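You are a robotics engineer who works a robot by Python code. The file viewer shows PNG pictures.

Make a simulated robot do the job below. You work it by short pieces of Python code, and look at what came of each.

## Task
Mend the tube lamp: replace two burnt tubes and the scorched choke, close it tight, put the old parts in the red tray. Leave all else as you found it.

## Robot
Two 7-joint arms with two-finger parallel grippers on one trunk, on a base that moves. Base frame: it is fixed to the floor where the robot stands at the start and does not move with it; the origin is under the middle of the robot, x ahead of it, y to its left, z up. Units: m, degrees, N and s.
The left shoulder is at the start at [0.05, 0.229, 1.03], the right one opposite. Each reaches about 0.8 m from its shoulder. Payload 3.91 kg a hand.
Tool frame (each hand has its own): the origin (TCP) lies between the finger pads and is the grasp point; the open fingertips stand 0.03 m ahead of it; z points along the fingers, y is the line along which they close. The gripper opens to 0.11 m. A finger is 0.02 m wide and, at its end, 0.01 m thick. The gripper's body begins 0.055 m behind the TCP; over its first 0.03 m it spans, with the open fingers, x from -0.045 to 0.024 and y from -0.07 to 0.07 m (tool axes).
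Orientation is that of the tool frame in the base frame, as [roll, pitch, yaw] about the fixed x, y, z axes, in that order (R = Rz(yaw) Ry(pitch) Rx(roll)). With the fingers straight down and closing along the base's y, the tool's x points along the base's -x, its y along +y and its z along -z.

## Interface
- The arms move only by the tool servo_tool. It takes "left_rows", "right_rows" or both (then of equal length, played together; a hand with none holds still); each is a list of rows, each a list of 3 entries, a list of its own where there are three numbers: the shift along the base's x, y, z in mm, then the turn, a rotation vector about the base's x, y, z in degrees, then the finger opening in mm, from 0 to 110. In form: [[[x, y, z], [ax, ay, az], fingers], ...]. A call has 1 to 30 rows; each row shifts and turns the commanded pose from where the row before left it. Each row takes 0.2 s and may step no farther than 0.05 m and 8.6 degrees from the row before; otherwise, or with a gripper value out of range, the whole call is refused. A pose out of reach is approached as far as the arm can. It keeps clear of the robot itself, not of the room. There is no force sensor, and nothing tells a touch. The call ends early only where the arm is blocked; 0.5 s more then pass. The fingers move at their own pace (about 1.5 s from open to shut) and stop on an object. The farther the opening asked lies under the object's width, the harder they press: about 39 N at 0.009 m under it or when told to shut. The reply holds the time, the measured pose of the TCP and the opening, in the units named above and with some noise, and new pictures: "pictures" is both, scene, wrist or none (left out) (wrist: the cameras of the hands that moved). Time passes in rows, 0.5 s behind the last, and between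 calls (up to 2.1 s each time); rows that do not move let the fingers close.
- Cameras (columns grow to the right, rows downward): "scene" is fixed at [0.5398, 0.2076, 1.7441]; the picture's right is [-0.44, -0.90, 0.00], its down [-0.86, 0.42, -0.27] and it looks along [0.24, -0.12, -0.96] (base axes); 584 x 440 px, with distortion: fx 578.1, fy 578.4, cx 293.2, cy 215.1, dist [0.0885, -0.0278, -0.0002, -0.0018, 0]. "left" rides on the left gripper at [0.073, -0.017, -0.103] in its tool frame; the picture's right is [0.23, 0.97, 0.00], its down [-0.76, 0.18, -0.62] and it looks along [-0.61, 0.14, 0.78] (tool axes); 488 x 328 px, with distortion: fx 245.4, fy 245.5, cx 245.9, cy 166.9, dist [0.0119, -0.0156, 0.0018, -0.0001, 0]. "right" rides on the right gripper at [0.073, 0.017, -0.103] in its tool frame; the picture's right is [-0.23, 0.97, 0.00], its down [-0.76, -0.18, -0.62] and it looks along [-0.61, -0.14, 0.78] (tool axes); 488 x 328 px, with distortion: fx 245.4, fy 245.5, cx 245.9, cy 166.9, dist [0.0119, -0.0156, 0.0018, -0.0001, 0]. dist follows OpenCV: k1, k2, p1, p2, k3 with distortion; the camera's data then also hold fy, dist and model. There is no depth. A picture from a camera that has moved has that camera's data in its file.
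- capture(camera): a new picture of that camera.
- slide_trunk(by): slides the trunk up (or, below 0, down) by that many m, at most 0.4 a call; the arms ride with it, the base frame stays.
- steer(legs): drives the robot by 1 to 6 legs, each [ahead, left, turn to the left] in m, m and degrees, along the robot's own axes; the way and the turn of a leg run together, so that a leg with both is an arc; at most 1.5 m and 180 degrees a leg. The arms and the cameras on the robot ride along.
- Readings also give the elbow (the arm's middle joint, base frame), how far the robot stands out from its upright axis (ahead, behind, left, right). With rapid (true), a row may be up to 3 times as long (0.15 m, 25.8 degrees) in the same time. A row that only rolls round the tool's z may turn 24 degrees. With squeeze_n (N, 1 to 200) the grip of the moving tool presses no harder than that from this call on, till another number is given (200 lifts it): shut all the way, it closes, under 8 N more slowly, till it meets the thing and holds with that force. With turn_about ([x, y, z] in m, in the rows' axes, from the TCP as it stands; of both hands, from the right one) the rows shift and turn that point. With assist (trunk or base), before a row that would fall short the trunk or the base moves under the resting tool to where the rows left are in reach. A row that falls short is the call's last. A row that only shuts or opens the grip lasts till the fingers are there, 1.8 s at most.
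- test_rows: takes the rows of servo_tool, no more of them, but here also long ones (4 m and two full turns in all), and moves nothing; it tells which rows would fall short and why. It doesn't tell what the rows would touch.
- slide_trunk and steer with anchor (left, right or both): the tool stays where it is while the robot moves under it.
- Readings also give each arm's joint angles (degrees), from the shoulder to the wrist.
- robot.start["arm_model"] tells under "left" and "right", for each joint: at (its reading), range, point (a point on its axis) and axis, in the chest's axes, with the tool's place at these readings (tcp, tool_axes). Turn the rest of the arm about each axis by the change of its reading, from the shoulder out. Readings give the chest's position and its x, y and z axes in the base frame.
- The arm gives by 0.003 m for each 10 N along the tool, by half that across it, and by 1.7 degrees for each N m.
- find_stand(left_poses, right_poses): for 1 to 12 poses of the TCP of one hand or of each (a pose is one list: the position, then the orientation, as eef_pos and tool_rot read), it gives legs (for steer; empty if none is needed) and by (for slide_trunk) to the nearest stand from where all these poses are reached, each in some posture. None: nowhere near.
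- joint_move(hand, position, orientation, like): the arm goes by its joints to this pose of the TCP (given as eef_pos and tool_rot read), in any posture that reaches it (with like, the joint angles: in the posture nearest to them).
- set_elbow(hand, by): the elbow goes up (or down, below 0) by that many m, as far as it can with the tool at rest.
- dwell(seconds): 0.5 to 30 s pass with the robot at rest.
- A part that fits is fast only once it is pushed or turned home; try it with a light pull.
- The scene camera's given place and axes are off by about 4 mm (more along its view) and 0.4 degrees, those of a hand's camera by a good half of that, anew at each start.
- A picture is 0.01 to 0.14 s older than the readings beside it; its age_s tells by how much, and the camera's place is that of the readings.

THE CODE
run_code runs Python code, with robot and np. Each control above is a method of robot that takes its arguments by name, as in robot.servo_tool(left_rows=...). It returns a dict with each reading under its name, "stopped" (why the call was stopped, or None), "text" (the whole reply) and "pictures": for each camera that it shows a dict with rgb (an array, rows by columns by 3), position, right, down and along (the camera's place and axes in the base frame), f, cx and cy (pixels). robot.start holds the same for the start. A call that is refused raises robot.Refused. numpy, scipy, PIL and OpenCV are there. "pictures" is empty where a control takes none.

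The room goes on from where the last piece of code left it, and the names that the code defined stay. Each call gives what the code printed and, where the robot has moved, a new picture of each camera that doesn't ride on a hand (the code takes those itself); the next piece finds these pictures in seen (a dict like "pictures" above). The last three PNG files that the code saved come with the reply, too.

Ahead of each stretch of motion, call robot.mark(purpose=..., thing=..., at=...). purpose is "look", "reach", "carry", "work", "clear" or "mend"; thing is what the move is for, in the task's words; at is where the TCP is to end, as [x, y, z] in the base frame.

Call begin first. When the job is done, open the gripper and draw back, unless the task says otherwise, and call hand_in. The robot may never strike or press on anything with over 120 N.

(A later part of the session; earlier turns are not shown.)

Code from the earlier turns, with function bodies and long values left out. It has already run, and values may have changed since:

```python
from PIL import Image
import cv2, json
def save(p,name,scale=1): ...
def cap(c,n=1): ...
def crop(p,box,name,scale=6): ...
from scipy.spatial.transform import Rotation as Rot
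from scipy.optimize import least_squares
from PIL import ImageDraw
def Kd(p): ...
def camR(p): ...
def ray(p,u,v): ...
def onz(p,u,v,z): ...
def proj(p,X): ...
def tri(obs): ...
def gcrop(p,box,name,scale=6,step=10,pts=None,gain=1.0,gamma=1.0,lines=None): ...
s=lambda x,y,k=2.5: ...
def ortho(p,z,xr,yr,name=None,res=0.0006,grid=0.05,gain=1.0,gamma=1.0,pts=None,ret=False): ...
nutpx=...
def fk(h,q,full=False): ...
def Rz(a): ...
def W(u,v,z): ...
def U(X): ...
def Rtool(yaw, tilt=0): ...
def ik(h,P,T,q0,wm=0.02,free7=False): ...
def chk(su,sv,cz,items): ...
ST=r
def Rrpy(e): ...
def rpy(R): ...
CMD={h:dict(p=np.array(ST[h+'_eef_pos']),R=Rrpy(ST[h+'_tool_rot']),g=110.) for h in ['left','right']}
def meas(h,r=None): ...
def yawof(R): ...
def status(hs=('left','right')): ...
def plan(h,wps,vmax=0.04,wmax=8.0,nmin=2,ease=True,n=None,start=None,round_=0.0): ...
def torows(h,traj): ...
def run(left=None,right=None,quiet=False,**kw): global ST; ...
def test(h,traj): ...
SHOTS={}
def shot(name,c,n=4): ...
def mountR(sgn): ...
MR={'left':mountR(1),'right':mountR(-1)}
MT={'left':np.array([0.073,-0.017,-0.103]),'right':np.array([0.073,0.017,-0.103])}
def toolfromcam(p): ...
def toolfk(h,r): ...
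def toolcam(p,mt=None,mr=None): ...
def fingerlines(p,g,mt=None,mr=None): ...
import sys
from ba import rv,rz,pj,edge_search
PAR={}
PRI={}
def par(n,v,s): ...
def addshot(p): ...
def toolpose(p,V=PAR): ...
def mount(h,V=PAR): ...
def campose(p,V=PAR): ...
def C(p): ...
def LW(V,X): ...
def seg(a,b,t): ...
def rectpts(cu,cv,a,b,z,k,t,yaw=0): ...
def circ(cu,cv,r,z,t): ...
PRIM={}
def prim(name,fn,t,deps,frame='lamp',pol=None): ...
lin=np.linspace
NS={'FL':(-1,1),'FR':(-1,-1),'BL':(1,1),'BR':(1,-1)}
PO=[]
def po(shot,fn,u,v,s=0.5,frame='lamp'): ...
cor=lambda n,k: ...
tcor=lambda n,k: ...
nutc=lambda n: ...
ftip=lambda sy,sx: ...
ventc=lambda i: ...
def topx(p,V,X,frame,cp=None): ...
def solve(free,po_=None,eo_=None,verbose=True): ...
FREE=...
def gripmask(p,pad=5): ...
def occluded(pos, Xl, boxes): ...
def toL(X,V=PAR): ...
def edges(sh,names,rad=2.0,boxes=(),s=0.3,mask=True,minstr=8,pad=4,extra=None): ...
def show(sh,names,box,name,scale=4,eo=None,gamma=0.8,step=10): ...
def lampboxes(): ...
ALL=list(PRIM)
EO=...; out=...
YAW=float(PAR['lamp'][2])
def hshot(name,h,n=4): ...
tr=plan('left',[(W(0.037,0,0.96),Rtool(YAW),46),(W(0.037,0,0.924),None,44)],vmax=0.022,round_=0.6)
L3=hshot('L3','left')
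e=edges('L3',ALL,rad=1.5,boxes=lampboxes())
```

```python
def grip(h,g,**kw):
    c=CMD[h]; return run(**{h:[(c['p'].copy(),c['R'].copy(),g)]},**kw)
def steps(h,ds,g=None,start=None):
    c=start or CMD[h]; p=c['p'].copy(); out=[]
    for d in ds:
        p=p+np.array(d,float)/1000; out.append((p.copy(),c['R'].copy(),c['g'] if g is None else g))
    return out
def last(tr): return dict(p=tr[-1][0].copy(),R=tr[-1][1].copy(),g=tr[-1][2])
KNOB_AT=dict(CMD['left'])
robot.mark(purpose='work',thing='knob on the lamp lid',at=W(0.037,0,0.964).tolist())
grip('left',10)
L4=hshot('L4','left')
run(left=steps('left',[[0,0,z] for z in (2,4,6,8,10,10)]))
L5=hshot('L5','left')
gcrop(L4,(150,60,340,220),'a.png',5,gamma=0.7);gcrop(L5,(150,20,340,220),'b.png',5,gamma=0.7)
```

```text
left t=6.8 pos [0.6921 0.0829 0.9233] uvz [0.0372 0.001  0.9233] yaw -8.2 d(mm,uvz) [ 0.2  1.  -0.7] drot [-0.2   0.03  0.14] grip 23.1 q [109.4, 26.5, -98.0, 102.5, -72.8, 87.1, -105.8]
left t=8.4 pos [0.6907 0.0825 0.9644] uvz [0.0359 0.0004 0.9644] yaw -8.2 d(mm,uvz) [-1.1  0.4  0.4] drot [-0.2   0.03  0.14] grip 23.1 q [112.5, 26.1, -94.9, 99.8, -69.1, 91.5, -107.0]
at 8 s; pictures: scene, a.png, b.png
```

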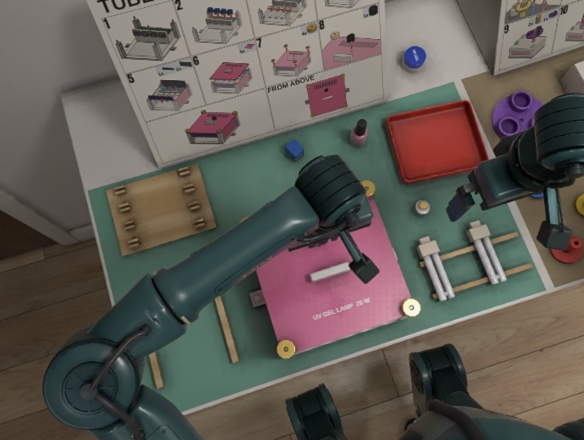

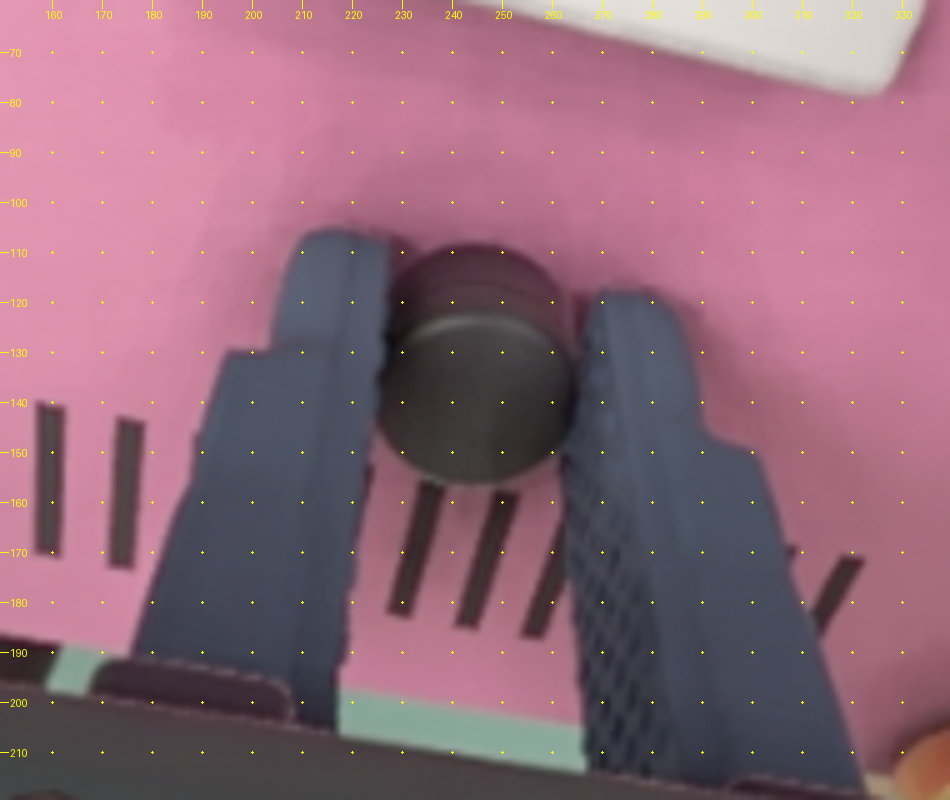

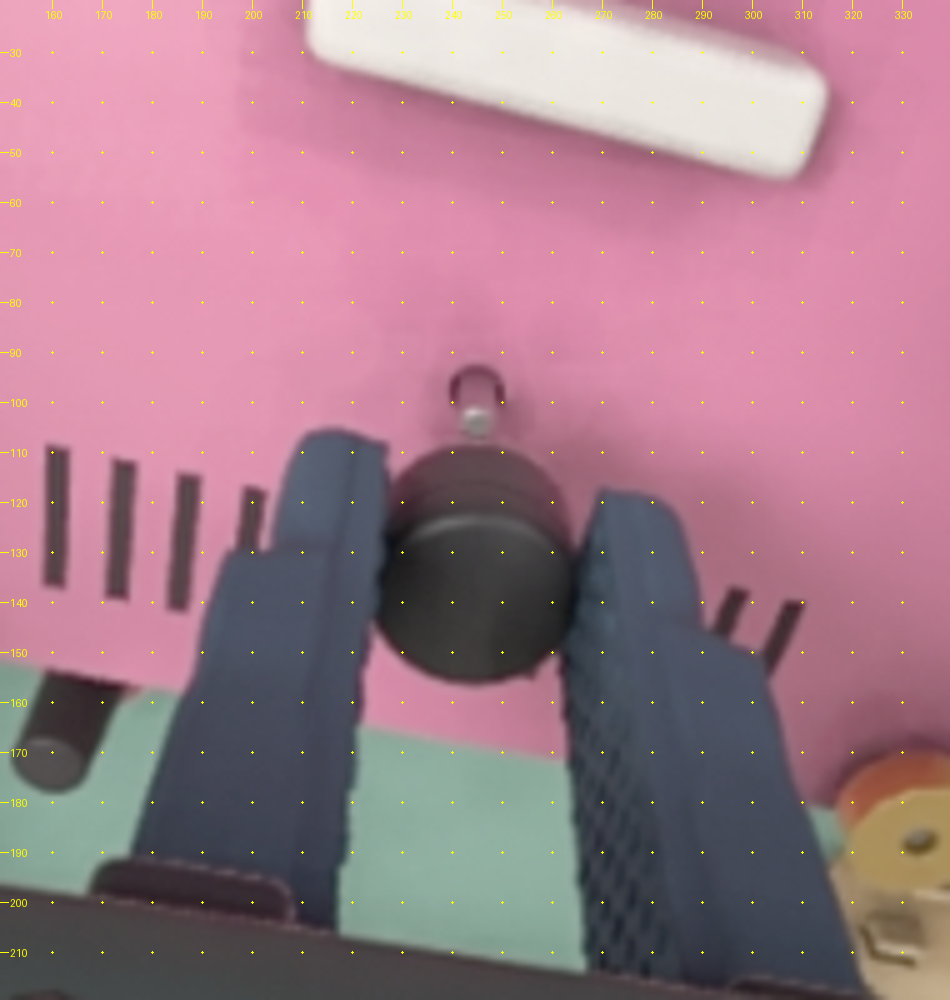

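```python
par('hk',[0,0,.012,.016,.033],[.003,.002,.0003,.005,.005])
# tool frame: t=0 is +x (camera side)
prim('hk_top',lambda V,t:circ(*V['hk'][:4],t),np.r_[lin(.36,.64,9)],['hk'],'tool')
prim('hk_bot',lambda V,t:circ(*V['hk'][:3],V['hk'][4],t),np.r_[lin(-.14,.14,9)],['hk'],'tool')
PAR['hk'][3]=.0175
for rad in (4,2):
    e=edges('L5',['hk_top','hk_bot'],rad=rad,mask=False); 
    PRI['hk'][1][0]=.0003
    solve(['hk'],[],e)
show('L5',['hk_top','hk_bot'],(200,80,300,170),'a.png',9,e)
def gripmask(p,pad=5):
    m=np.zeros(p['rgb'].shape[:2],np.uint8)
    if p['cam']=='scene': return m
    mt,mr=mount(p['cam']); g=p['grip']
    for sy in (1,-1):
        for (z0,z1,x0,x1,t0,t1) in [(0.03,0.005,.0100,.0100,.0105,.011),(0.005,-0.06,.010,.010,.018,.021)]:
            X=[[sx*x,sy*(g/2+t),z] for z,x,tt in ((z0,x0,t0),(z1,x1,t1)) for sx in (1,-1) for t in (0,tt)]
            cv2.fillConvexPoly(m,cv2.convexHull(np.round(pj(p,mt,mr,np.array(X))).astype(np.int32)),1)
    poly=[(0,215),(35,178),(62,182),(440,232),(488,300),(488,328),(0,328)] if p['cam']=='left' else [(488,200),(462,168),(430,170),(60,226),(0,300),(0,328),(488,328)]
    cv2.fillPoly(m,[np.array(poly,np.int32)],1)
    if 'held' in p: cv2.fillConvexPoly(m,cv2.convexHull(np.round(pj(p,mt,mr,np.array(p['held']))).astype(np.int32)),1)
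    return cv2.dilate(m,np.ones((2*pad+1,2*pad+1),np.uint8))
def cyl(r,z0,z1): return np.r_[circ(0,0,r,z0,lin(0,1,16)),circ(0,0,r,z1,lin(0,1,16))]
L5['held']=cyl(.013,.014,.034);L4['held']=L5['held']
Image.fromarray((L5['rgb']*(1-0.5*gripmask(L5,0))[...,None]).astype(np.uint8)).resize((1464,984)).save('b.png')
NOKNOB=[n for n in ALL if n!='knob']
def locate(sh,names,boxes,rads=(3,1.5),verbose=True):
    for rad in rads:
        e=edges(sh,names,rad=rad,boxes=boxes); solve(['s'+sh],[],e,verbose=False)
    p=SHOTS[sh]; t,R=toolpose(p)
    if verbose: print(sh,'n',sum(len(o['t']) for o in e),'tool uvz',U(t),'vs cmd mm',np.round(Rz(-YAW)@(t-p['cmd']['p'])*1000,2),np.round(Rot.from_matrix(R@p['cmd']['R'].T).as_rotvec(degrees=True),2))
    return e
EO=[]
for sh in ['S0','L0','L1','R0','R1']: EO+=edges(sh,ALL,rad=1.3,boxes=lampboxes())
for sh in ['L2','L3','L5']: EO+=locate(sh,NOKNOB,lampboxes())
FREE=FREE+['rail','sL3','sL5']
out=solve(FREE)
```

```text
hk [-0.0001 -0.0002  0.0116  0.0164  0.0317] +- [0.0003 0.0001 0.0002 0.0005 0.0007]
rms 4.3785827583357015
hk [-0.0001 -0.0002  0.0117  0.0165  0.0314] +- [0.0003 0.0001 0.0002 0.0005 0.0007]
rms 0.678064377140326
L2 n 162 tool uvz [0.0062 0.0354 0.9998] vs cmd mm [-0.39  0.67 -0.22] [-0.15  0.22 -0.08]
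L3 n 79 tool uvz [0.0365 0.0003 0.9239] vs cmd mm [-0.47  0.27 -0.1 ] [-0.24  0.16 -0.  ]
L5 n 114 tool uvz [0.0368 0.0003 0.9644] vs cmd mm [-0.15  0.32  0.35] [-0.25  0.13  0.05]
scene [-0.0027 -0.0054  0.0016  0.0774  0.2157 -0.1824] +- [0.0012 0.0009 0.0012 0.0544 0.065  0.0626]
mleft [-0.0012  0.0004  0.0036 -0.2495 -0.2163 -0.0305] +- [0.0007 0.0002 0.001  0.0486 0.0548 0.0677]
mright [-0.0017 -0.0022  0.0006  0.3238  0.1478  0.0879] +- [0.0007 0.0003 0.001  0.0859 0.1044 0.0746]
fing [0.03   0.0014 0.0097 0.0002] +- [0.0005 0.0003 0.0001 0.0005]
lamp [ 0.6549  0.0874 -8.3322] +- [0.0007 0.0003 0.0615]
nut [0.0948 0.0949 0.0128 0.9043] +- [0.0001 0.0001 0.     0.0011]
mat [0.0683 0.0003 0.1973 0.3352 0.7996] +- [0.0002 0.0002 0.0003 0.0005 0.0012]
rack [0.1947 0.225  0.0598 0.0798 0.8039] +- [0.0004 0.0004 0.0001 0.0001 0.0012]
tb [0.0094 0.015  0.8261] +- [0.0001 0.0001 0.0012]
t1 [-0.011  -0.174   0.4574] +- [0.0002 0.0003 0.513 ]
t2 [-0.0109 -0.2617  0.3717] +- [0.0002 0.0004 0.4952]
vent [0.0732 0.0001 0.0129 0.0018 0.01  ] +- [0.0002 0.0001 0.     0.     0.    ]
lid [-0.0011  0.0001  0.1041  0.1029  0.8902] +- [0.0001 0.0001 0.0002 0.0002 0.0011]
knob [ 0.0375 -0.0002  0.0117  0.9058] +- [0.0007 0.0004 0.0001 0.0031]
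sL0 [-0.0006 -0.0003 -0.0006  0.0983 -0.1909 -0.031 ] +- [0.0004 0.0004 0.0004 0.0655 0.0624 0.0489]
sL1 [0.0001 0.0004 0.0001 0.0398 0.0079 0.048 ] +- [0.0004 0.0004 0.0003 0.0621 0.0596 0.048 ]
sL2 [ 0.0006  0.0002  0.0005 -0.0127  0.0004  0.0375] +- [0.0003 0.0003 0.0003 0.044  0.0512 0.0422]
sR0 [-0.     -0.0001  0.0001 -0.0221 -0.0026  0.0245] +- [0.0005 0.0005 0.0005 0.071  0.0736 0.0626]
sR1 [-0.0002  0.0004 -0.0001 -0.0171  0.0349 -0.0327] +- [0.0004 0.0004 0.0004 0.068  0.0721 0.0622]
rail [-0.0052  0.2351  0.08    0.005   0.8116  0.06  ] +- [0.0002 0.0004 0.0002 0.     0.0012 0.0001]
sL3 [-0.0002 -0.0002  0.0004 -0.0422  0.0833 -0.0593] +- [0.0003 0.0003 0.0003 0.0471 0.0548 0.0444]
sL5 [ 0.0004 -0.0002 -0.0005 -0.0007  0.0654 -0.0222] +- [0.0003 0.0003 0.0003 0.0452 0.0502 0.042 ]
rms 0.685070588051084
at 8 s; pictures: a.png, b.png
```

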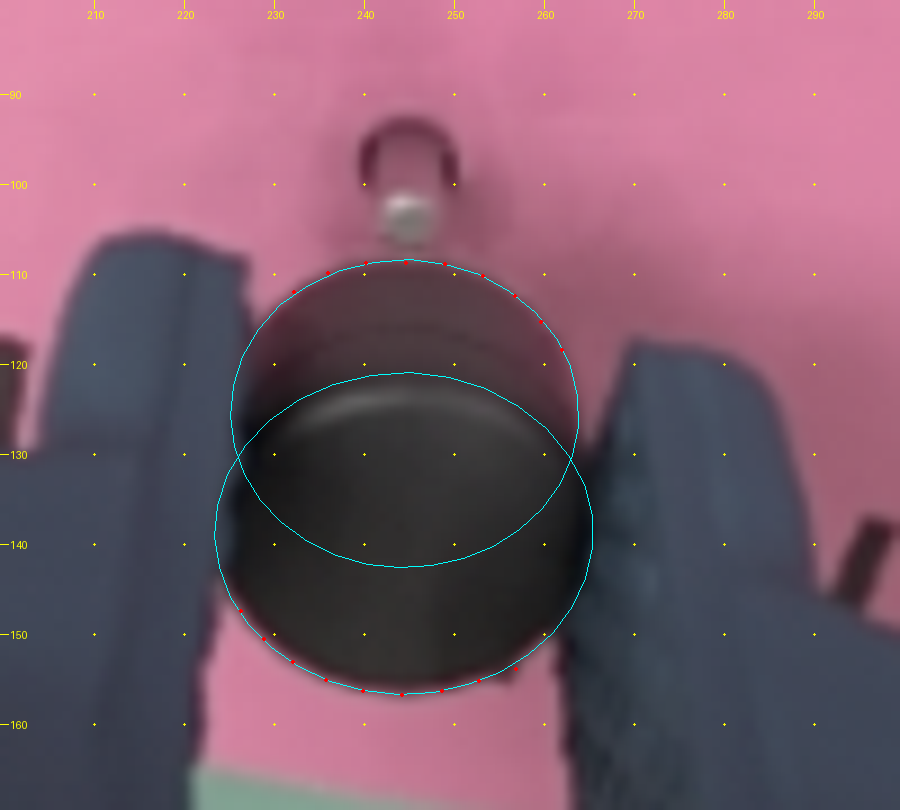

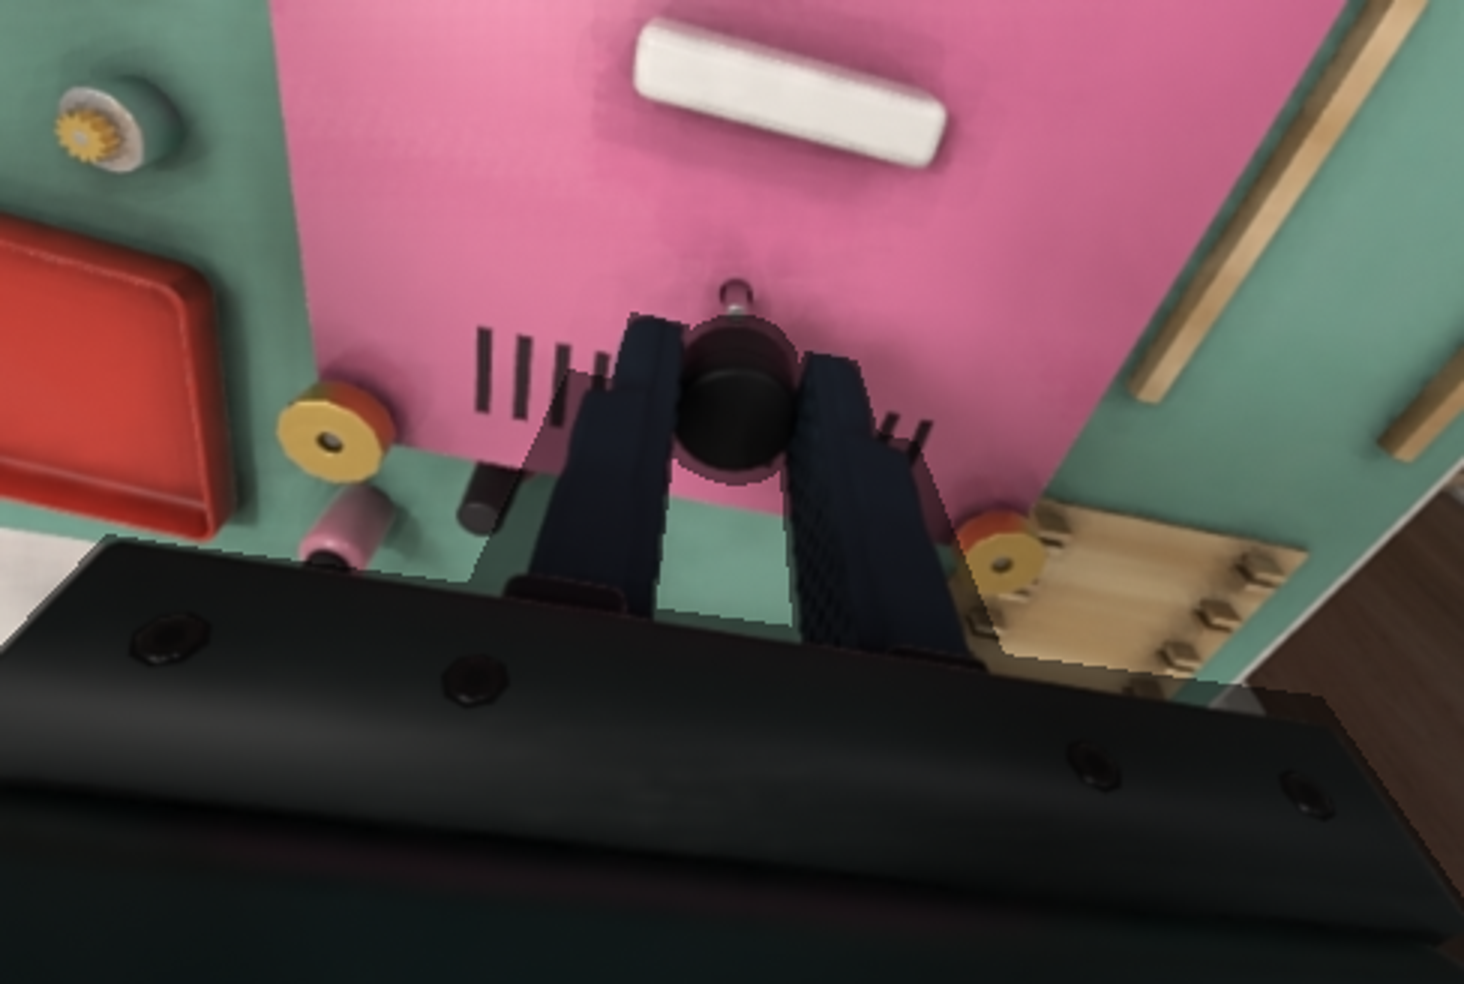

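```python
C0=PAR['lamp'][:2].copy(); YAW=float(PAR['lamp'][2])
KNOB_PARK=W(0.111,0.295,0.8312)
robot.mark(purpose='carry',thing='knob on the lamp lid',at=KNOB_PARK.tolist())
tr=plan('left',[(W(0.075,0.15,0.96),None,None),(W(0.111,0.295,0.885),None,None),(W(0.111,0.295,0.842),None,None)],round_=0.7)
tr+=steps('left',[[0,0,-6],[0,0,-3.3],[0,0,-1.5]],start=last(tr))
test('left',tr)
run(left=tr)
L6=hshot('L6','left');L6['held']=L5['held']
e=locate('L6',NOKNOB,lampboxes())
show('L6',NOKNOB+['hk_top','hk_bot'],(0,0,488,240),'a.png',3.2,e,step=0)
for rad in (2,):
    e=edges('L6',['hk_top','hk_bot'],rad=rad,mask=False); solve(['hk'],[],e)
```

```text
every row is in reach
left t=11.3 pos [0.8076 0.3634 0.8331] uvz [0.1111 0.2952 0.8331] yaw -8.2 d(mm,uvz) [0.1 0.2 1.9] drot [-0.1   0.01  0.14] grip 23.1 q [101.3, 58.9, -106.4, 88.5, -83.9, 83.4, -151.7]
L6 n 17 tool uvz [0.1109 0.2946 0.8329] vs cmd mm [-0.12 -0.42  1.67] [-0.06 -0.02  0.07]
hk [-0.0001 -0.0002  0.0117  0.0168  0.0318] +- [0.0003 0.0001 0.0002 0.0005 0.0007]
rms 0.4983712598475662
at 11 s; pictures: scene, a.png
```

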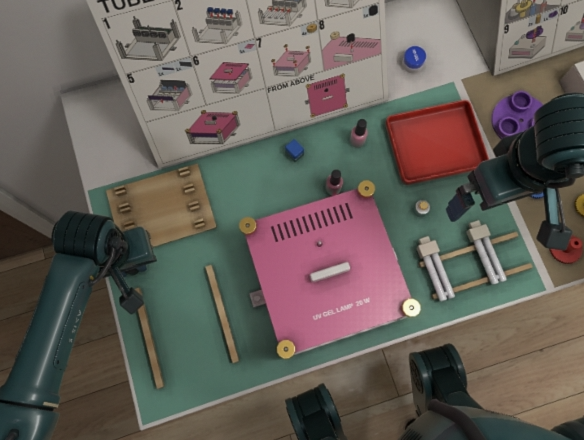

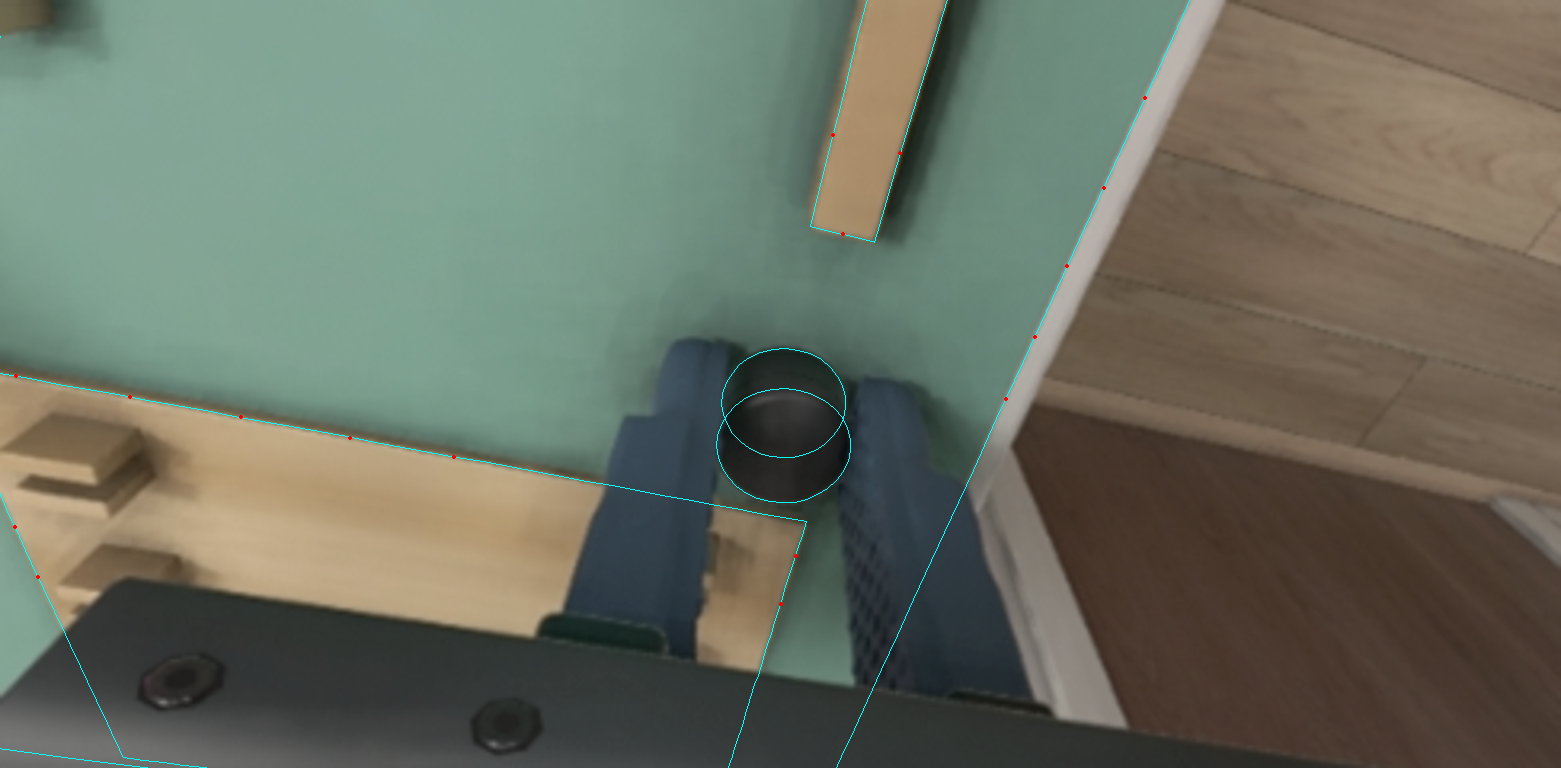

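```python
robot.mark(purpose='clear',thing='knob on the lamp lid',at=W(0.111,0.295,0.862).tolist())
tr=steps('left',[[0,0,1.0]],g=32)+steps('left',[[0,0,1.2]],g=40)
run(left=tr,quiet=True)
L7=hshot('L7','left')
NZ=0.9235
NP={n:W(a*.095,b*.095,NZ) for n,(a,b) in NS.items()}
robot.mark(purpose='reach',thing='back-left nut',at=NP['BL'].tolist())
tr=plan('left',[(W(0.111,0.295,0.875),None,40),(W(0.104,0.2,0.955),-18,40),(W(.095,.095,0.96),-18,40),(W(.095,.095,0.933),None,40)],vmax=0.036,round_=0.6)
tr+=steps('left',[[0,0,-6.5],[0,0,-3]],start=last(tr))
test('left',tr)
run(left=tr)
print([l for l in ST['text'].split('\n') if 'allow' in l])
L8=hshot('L8','left')
e=locate('L8',NOKNOB,lampboxes())
show('L8',NOKNOB,(0,0,488,240),'a.png',3.2,e,step=0)
show('L7',['hk_top','hk_bot'],(150,60,340,220),'b.png',5)
```

```text
every row is in reach
left t=14.7 pos [0.7632 0.1683 0.9231] uvz [0.0954 0.0957 0.9231] yaw -44.2 d(mm,uvz) [ 0.4  0.7 -0.4] drot [0.07 0.07 0.14] grip 39.9 q [106.6, 37.0, -97.1, 94.4, -76.5, 92.1, -159.5]
["left joints allow a turn about the tool's z of: [10.0, -350.0]"]
L8 n 116 tool uvz [0.0955 0.0945 0.9233] vs cmd mm [ 0.46 -0.53 -0.25] [0.05 0.1  0.01]
at 15 s; pictures: scene, a.png, b.png
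```

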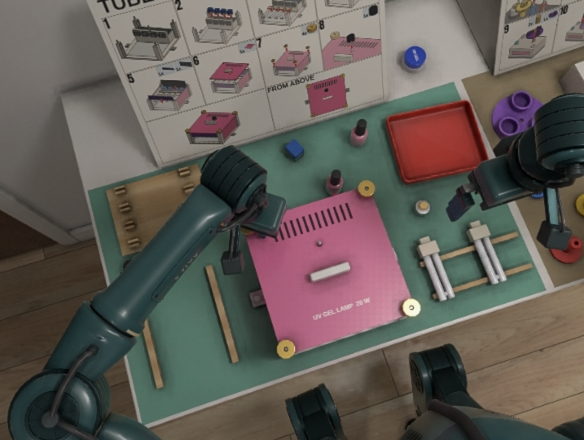

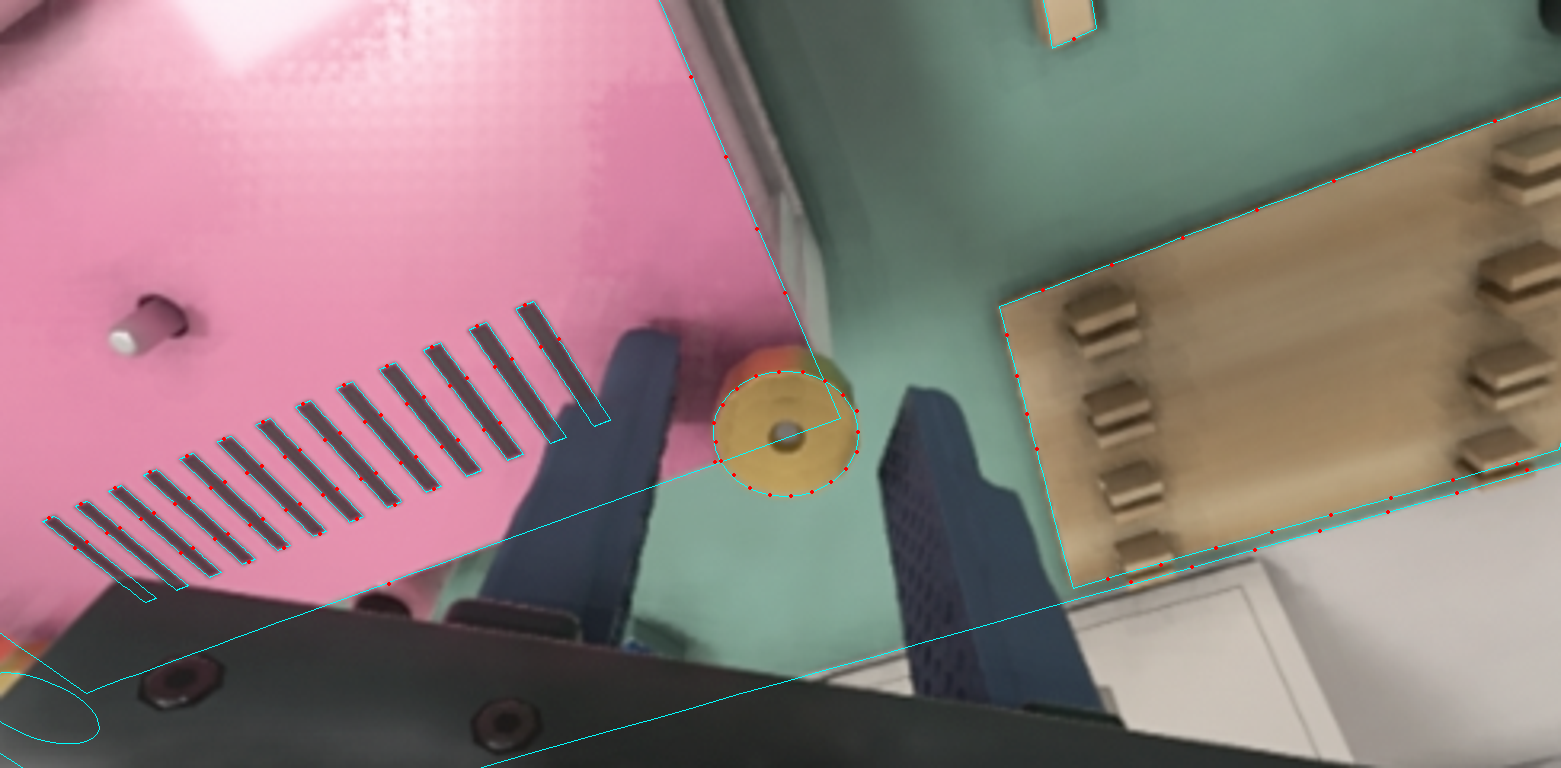

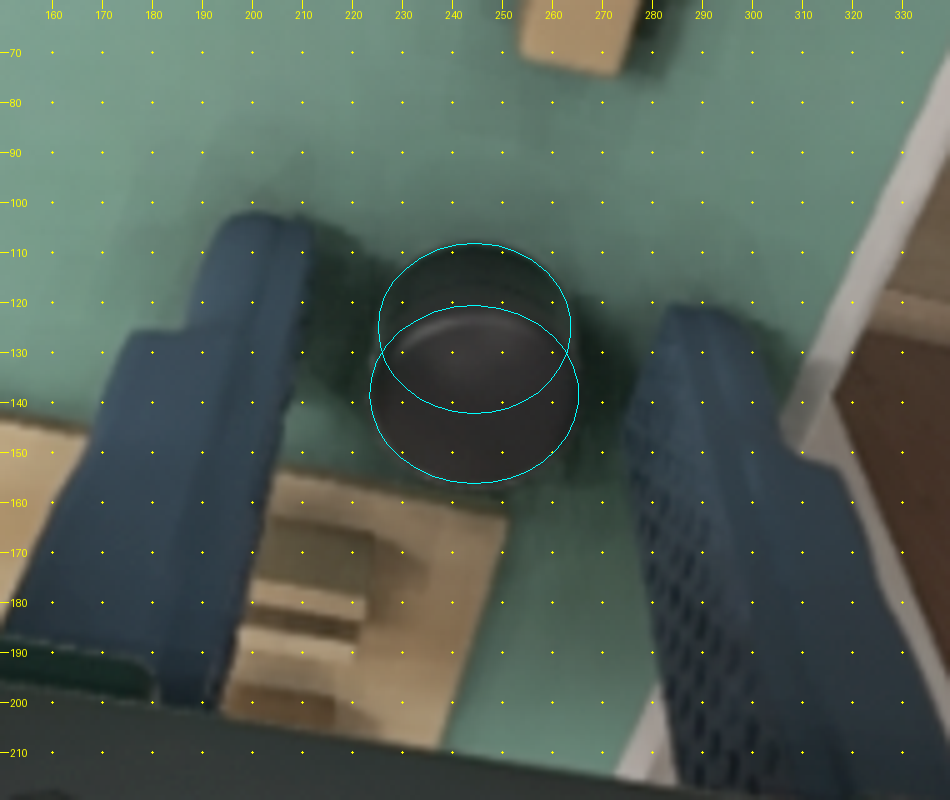

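```python
def roll(h,ang,dz=0.0,step=22.5,g=None,start=None,slow0=True,slow1=True):
    c=start or CMD[h]; n=int(np.ceil(abs(ang)/step+0.5*slow0+0.5*slow1-1e-6)); w=np.ones(n)
    if n>2:
        if slow0: w[0]=.5
        if slow1: w[-1]=.5
    f=np.cumsum(w)/w.sum(); ax=-c['R'][:,2]
    return [(c['p']+np.array([0,0,dz*x/1000]),Rot.from_rotvec(ax*ang*x,degrees=True).as_matrix()@c['R'],c['g'] if g is None else g) for x in f]
robot.mark(purpose='work',thing='back-left nut',at=NP['BL'].tolist())
grip('left',12)
L9=hshot('L9','left')
try:
    run(left=roll('left',180,0.8))
except robot.Refused as ex:
    print('refused',ex); run(left=roll('left',180,0))
L10=hshot('L10','left')
par('hn',[0,0,.0128,.0195],[.003,.002,.0001,.006])
prim('hn_top',lambda V,t:circ(*V['hn'],t),np.r_[lin(-.15,.15,9),lin(.36,.64,9)],['hn'],'tool')
def nutinhand(sh,verbose=True):
    for rad in (4,2,1.5):
        e=edges(sh,['hn_top'],rad=rad,mask=False); solve(['hn'],[],e,verbose=False)
    if verbose: print(sh,'nut in hand mm',np.round(PAR['hn']*1000,2))
    return e
LID=[n for n in NOKNOB if not n.startswith('nut')]
for sh,nm in (('L9','a.png'),('L10','b.png')):
    SHOTS[sh]['held']=cyl(.0135,.017,.034)
    e=locate(sh,[n for n in NOKNOB if n!='nutBL'],lampboxes()); e+=nutinhand(sh)
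    print(' nut top world',U(toolpose(SHOTS[sh])[0]+toolpose(SHOTS[sh])[1]@PAR['hn'][[0,1,3]]))
    show(sh,LID+['hn_top'],(0,0,488,240),nm,3.2,e,step=0)
```

```text
left t=15.5 pos [0.7628 0.1697 0.9242] uvz [0.0948 0.097  0.9242] yaw -44.2 d(mm,uvz) [-0.2  2.   0.7] drot [-0.    0.14  0.14] grip 24.3 q [106.6, 37.3, -97.1, 94.6, -76.5, 92.1, -159.5]
left t=17.7 pos [0.7638 0.1687 0.9241] uvz [0.0959 0.0962 0.9241] yaw 135.6 d(mm,uvz) [ 0.9  1.2 -0.2] drot [-0.35 -0.5  -0.06] grip 23.2 q [119.0, 34.6, -113.9, 94.8, -67.1, 81.7, 17.3]
L9 n 108 tool uvz [0.0946 0.0957 0.9232] vs cmd mm [-0.4   0.74 -0.3 ] [0.03 0.17 0.02]
L9 nut in hand mm [-0.88 -0.13 12.8  19.37]
 nut top world [0.0952 0.0951 0.9038]
L10 n 96 tool uvz [0.0946 0.0954 0.9236] vs cmd mm [-0.4   0.36 -0.68] [-0.32 -0.35 -0.13]
L10 nut in hand mm [-1.67  0.59 12.78 22.7 ]
 nut top world [0.0931 0.0958 0.9009]
at 18 s; pictures: scene, a.png, b.png
```

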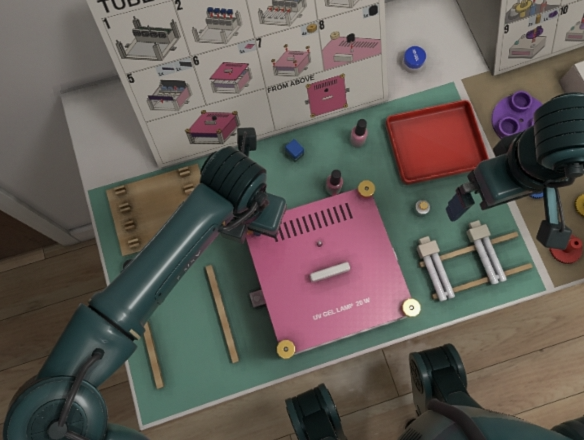

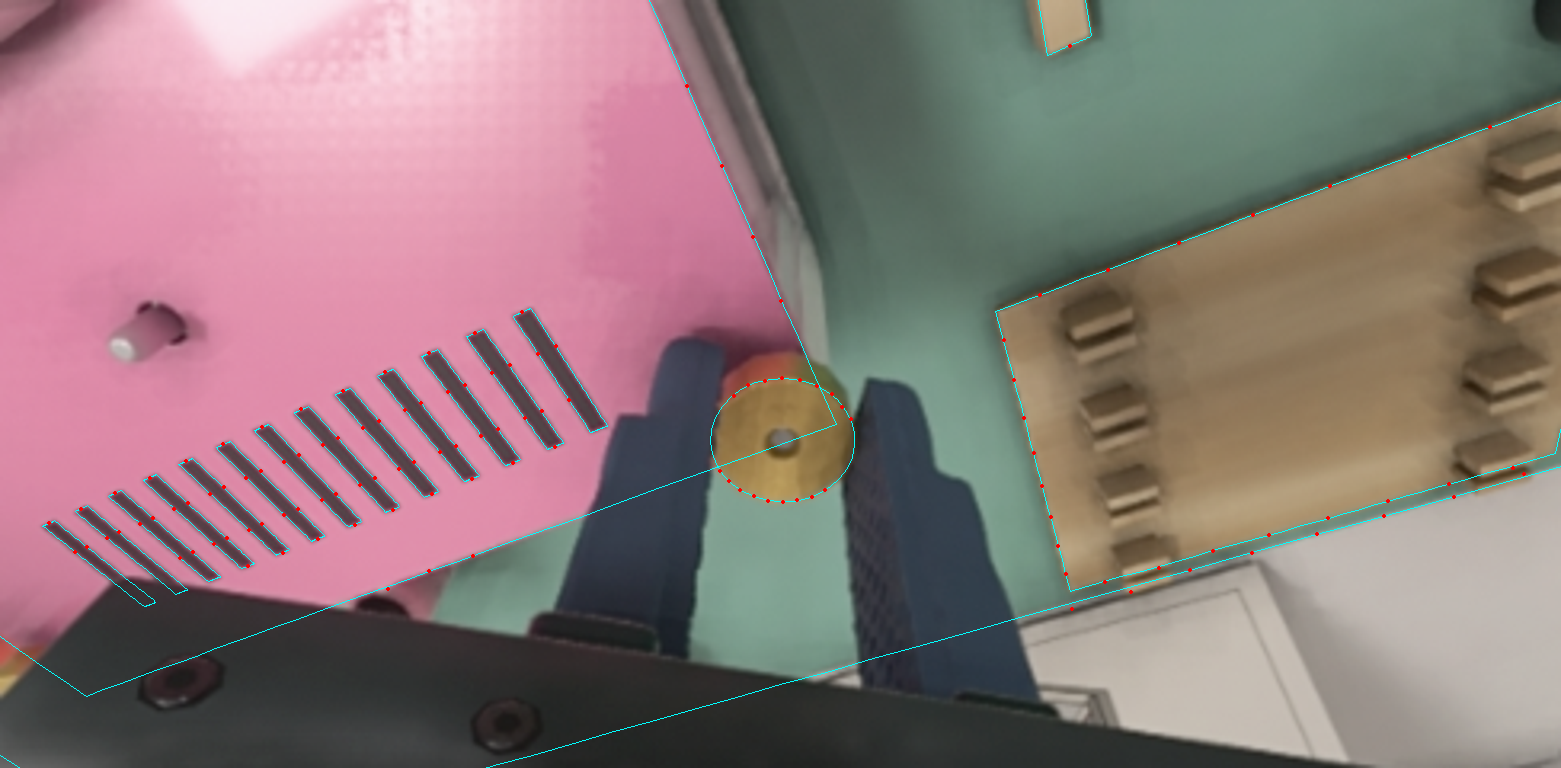

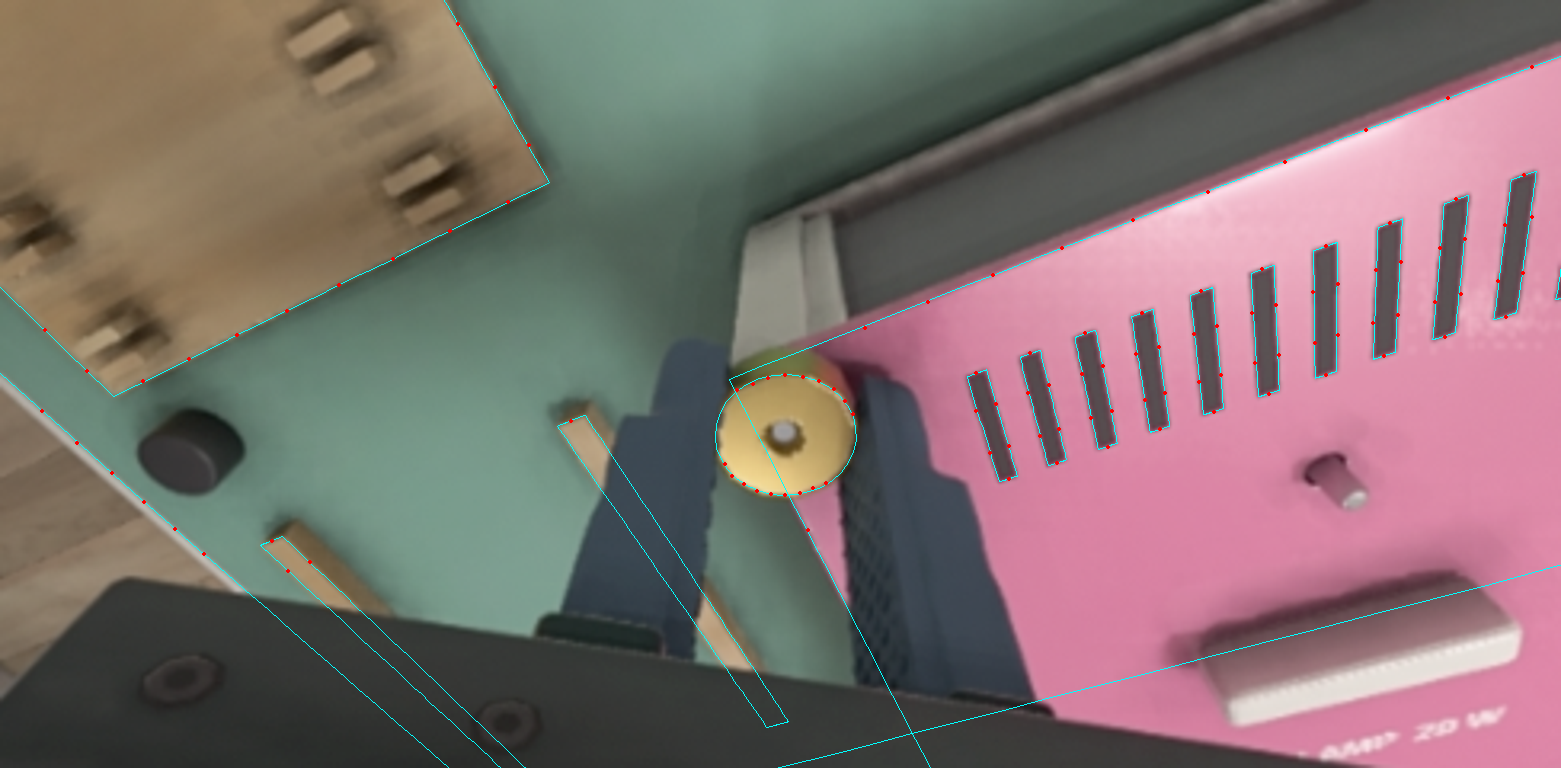

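```python
FREE+=['sL6','sL8','sL10']
EO=[]
for sh in ['S0','L0','L1','R0','R1']: EO+=edges(sh,ALL,rad=1.3,boxes=lampboxes())
for sh in ['L2','L3','L5','L6','L8']: EO+=edges(sh,NOKNOB,rad=1.3,boxes=lampboxes())
EO+=edges('L10',[n for n in LID if n not in ('lid0',)],rad=1.3,boxes=lampboxes())
out=solve(FREE)
par('nz',[0.9043],[.01])
def nutz(sh,n,verbose=True):
    a,b=NS[n]
    prim('nz',lambda V,t:circ(a*V['nut'][0],b*V['nut'][1],V['nut'][2],V['nz'][0],t),lin(0,1,40,endpoint=False),['nz'])
    p=SHOTS[sh]; hd=p.pop('held',None)
    for rad in (3,1.5):
        e=edges(sh,['nz'],rad=rad,pad=1); solve(['nz'],[],e,verbose=False)
    if hd is not None: p['held']=hd
    if verbose: print(sh,'nut top z %.4f'%PAR['nz'][0],'below TCP %.1f'%((toolpose(p)[0][2]-PAR['nz'][0])*1000))
    return e
for sh in ['L8','L9','L10']:
    locate(sh,LID,lampboxes(),rads=(1.5,)); e=nutz(sh,'BL')
for sh,nm in (('L9','a.png'),('L10','b.png')): gcrop(SHOTS[sh],(205,95,285,170),nm,10)
```

```text
scene [-0.0024 -0.0052  0.0014  0.0753  0.1904 -0.1866] +- [0.0009 0.0008 0.0011 0.0496 0.0561 0.0559]
mleft [-0.0019  0.0005  0.0043 -0.2531 -0.2173 -0.0221] +- [0.0003 0.0002 0.0008 0.0359 0.0456 0.0589]
mright [-0.0021 -0.0022  0.0011  0.3333  0.1127  0.0919] +- [0.0004 0.0003 0.0008 0.0852 0.103  0.0715]
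fing [0.0299 0.0011 0.0096 0.    ] +- [0.0005 0.0003 0.0001 0.0004]
lamp [ 0.6557  0.0876 -8.3322] +- [0.0003 0.0002 0.0549]
nut [0.0949 0.095  0.0128 0.9036] +- [0.0001 0.0001 0.     0.0009]
mat [0.0683 0.0003 0.1974 0.3353 0.799 ] +- [0.0002 0.0002 0.0002 0.0004 0.0009]
rack [0.1949 0.225  0.0599 0.0799 0.8034] +- [0.0003 0.0003 0.0001 0.0001 0.0009]
tb [0.0094 0.015  0.8255] +- [0.0001 0.0001 0.001 ]
t1 [-0.011  -0.174   0.4601] +- [0.0002 0.0002 0.5131]
t2 [-0.011  -0.2618  0.3635] +- [0.0002 0.0003 0.4949]
vent [0.0731 0.0001 0.0129 0.0019 0.01  ] +- [0.0001 0.0001 0.     0.     0.    ]
lid [-0.0012  0.      0.1041  0.1029  0.8897] +- [0.0001 0.0001 0.0001 0.0001 0.0009]
knob [ 0.0374 -0.0002  0.0117  0.9052] +- [0.0007 0.0004 0.0001 0.003 ]
sL0 [-0.0006 -0.0003 -0.0003  0.108  -0.2023 -0.0233] +- [0.0004 0.0004 0.0004 0.0638 0.061  0.0459]
sL1 [ 0.0003  0.0005  0.0003  0.0376 -0.0104  0.0464] +- [0.0003 0.0003 0.0003 0.0591 0.0564 0.0438]
sL2 [ 0.0007  0.0003  0.0007 -0.0123 -0.0137  0.0489] +- [0.0003 0.0002 0.0002 0.0388 0.0499 0.0376]
sR0 [-0.     -0.0001  0.0001 -0.0184 -0.0016  0.03  ] +- [0.0005 0.0005 0.0005 0.0706 0.0732 0.0624]
sR1 [-0.0001  0.0006 -0.     -0.0196  0.0287 -0.0383] +- [0.0004 0.0004 0.0004 0.0679 0.0718 0.0619]
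rail [-0.0052  0.2351  0.08    0.005   0.811   0.0601] +- [0.0002 0.0003 0.0002 0.     0.0009 0.0001]
sL3 [-0.0001 -0.0001  0.0006 -0.0477  0.0673 -0.0524] +- [0.0002 0.0002 0.0002 0.0415 0.0524 0.0401]
sL5 [ 0.0005 -0.0001 -0.0003  0.0037  0.0526 -0.0185] +- [0.0002 0.0002 0.0002 0.0396 0.0473 0.037 ]
sL6 [-0.0001  0.0002 -0.0004  0.0102  0.0073  0.0152] +- [0.0003 0.0003 0.0003 0.0674 0.0776 0.056 ]
sL8 [-0.     -0.0003 -0.0002  0.0046  0.0731  0.0089] +- [0.0002 0.0003 0.0002 0.0504 0.0508 0.0407]
sL10 [-0.0004 -0.0005 -0.0005 -0.0303  0.0197 -0.0525] +- [0.0005 0.0003 0.0002 0.0504 0.066  0.0444]
rms 0.6928660932766761
L8 n 97 tool uvz [0.0956 0.0951 0.9236] vs cmd mm [0.57 0.09 0.09] [0.02 0.08 0.01]
L8 nut top z 0.9036 below TCP 20.0
L9 n 107 tool uvz [0.0947 0.0962 0.9235] vs cmd mm [-0.25  1.2  -0.04] [0.04 0.16 0.02]
L9 nut top z 0.9036 below TCP 19.8
L10 n 96 tool uvz [0.0959 0.0953 0.9239] vs cmd mm [ 0.88  0.29 -0.41] [-0.32 -0.4  -0.13]
L10 nut top z 0.9034 below TCP 20.4
at 18 s; pictures: a.png, b.png
```

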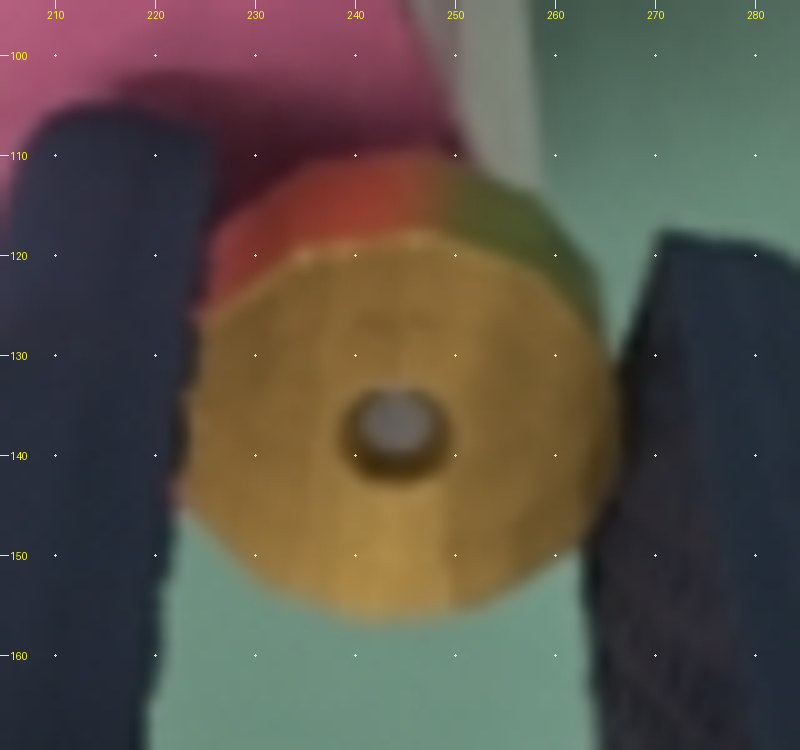

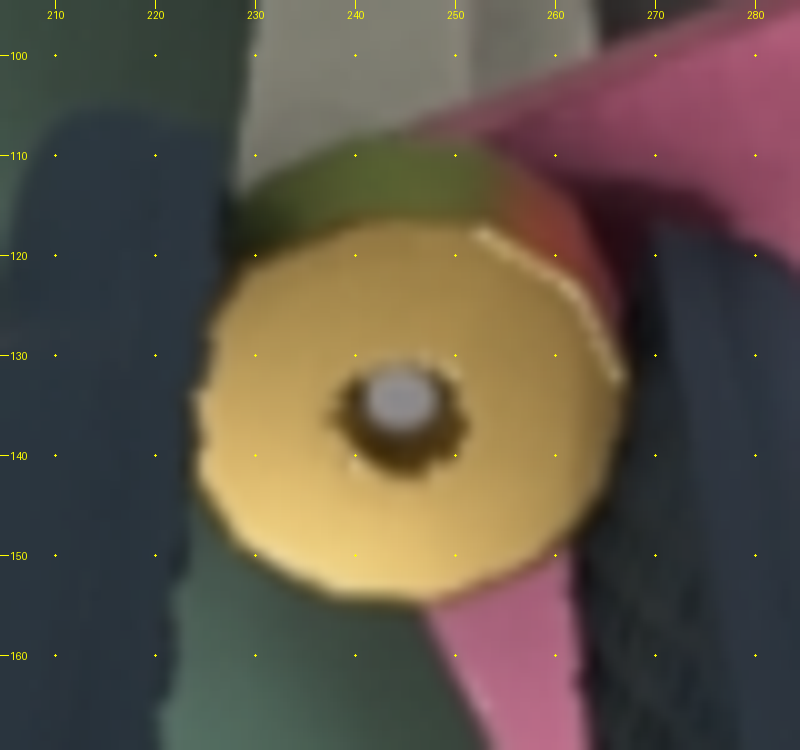

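```python
C0=PAR['lamp'][:2].copy(); YAW=float(PAR['lamp'][2])
print([l for l in ST['text'].split('\n') if 'allow' in l])
run(left=roll('left',150,1.7))
print([l for l in ST['text'].split('\n') if 'allow' in l])
L11=hshot('L11','left');L11['held']=cyl(.0135,.017,.034)
e=locate('L11',LID,lampboxes()); e+=nutz('L11','BL')
show('L11',LID+['nz'],(0,0,488,240),'a.png',3.2,e,step=0)
gcrop(L11,(205,95,285,170),'b.png',10)
```

```text
["left joints allow a turn about the tool's z of: [190.0, -170.0]"]
left t=19.7 pos [0.7631 0.1685 0.925 ] uvz [0.0945 0.0956 0.925 ] yaw -73.8 d(mm,uvz) [ 0.3  0.9 -1. ] drot [0.29 0.08 0.54] grip 23.1 q [129.8, 28.4, -130.2, 94.4, -55.6, 72.3, 162.2]
["left joints allow a turn about the tool's z of: [340.0, -20.0]"]
L11 n 43 tool uvz [0.0951 0.0953 0.9244] vs cmd mm [ 0.84  0.51 -1.64] [0.26 0.   0.37]
L11 nut top z 0.9044 below TCP 20.0
at 20 s; pictures: scene, a.png, b.png
```

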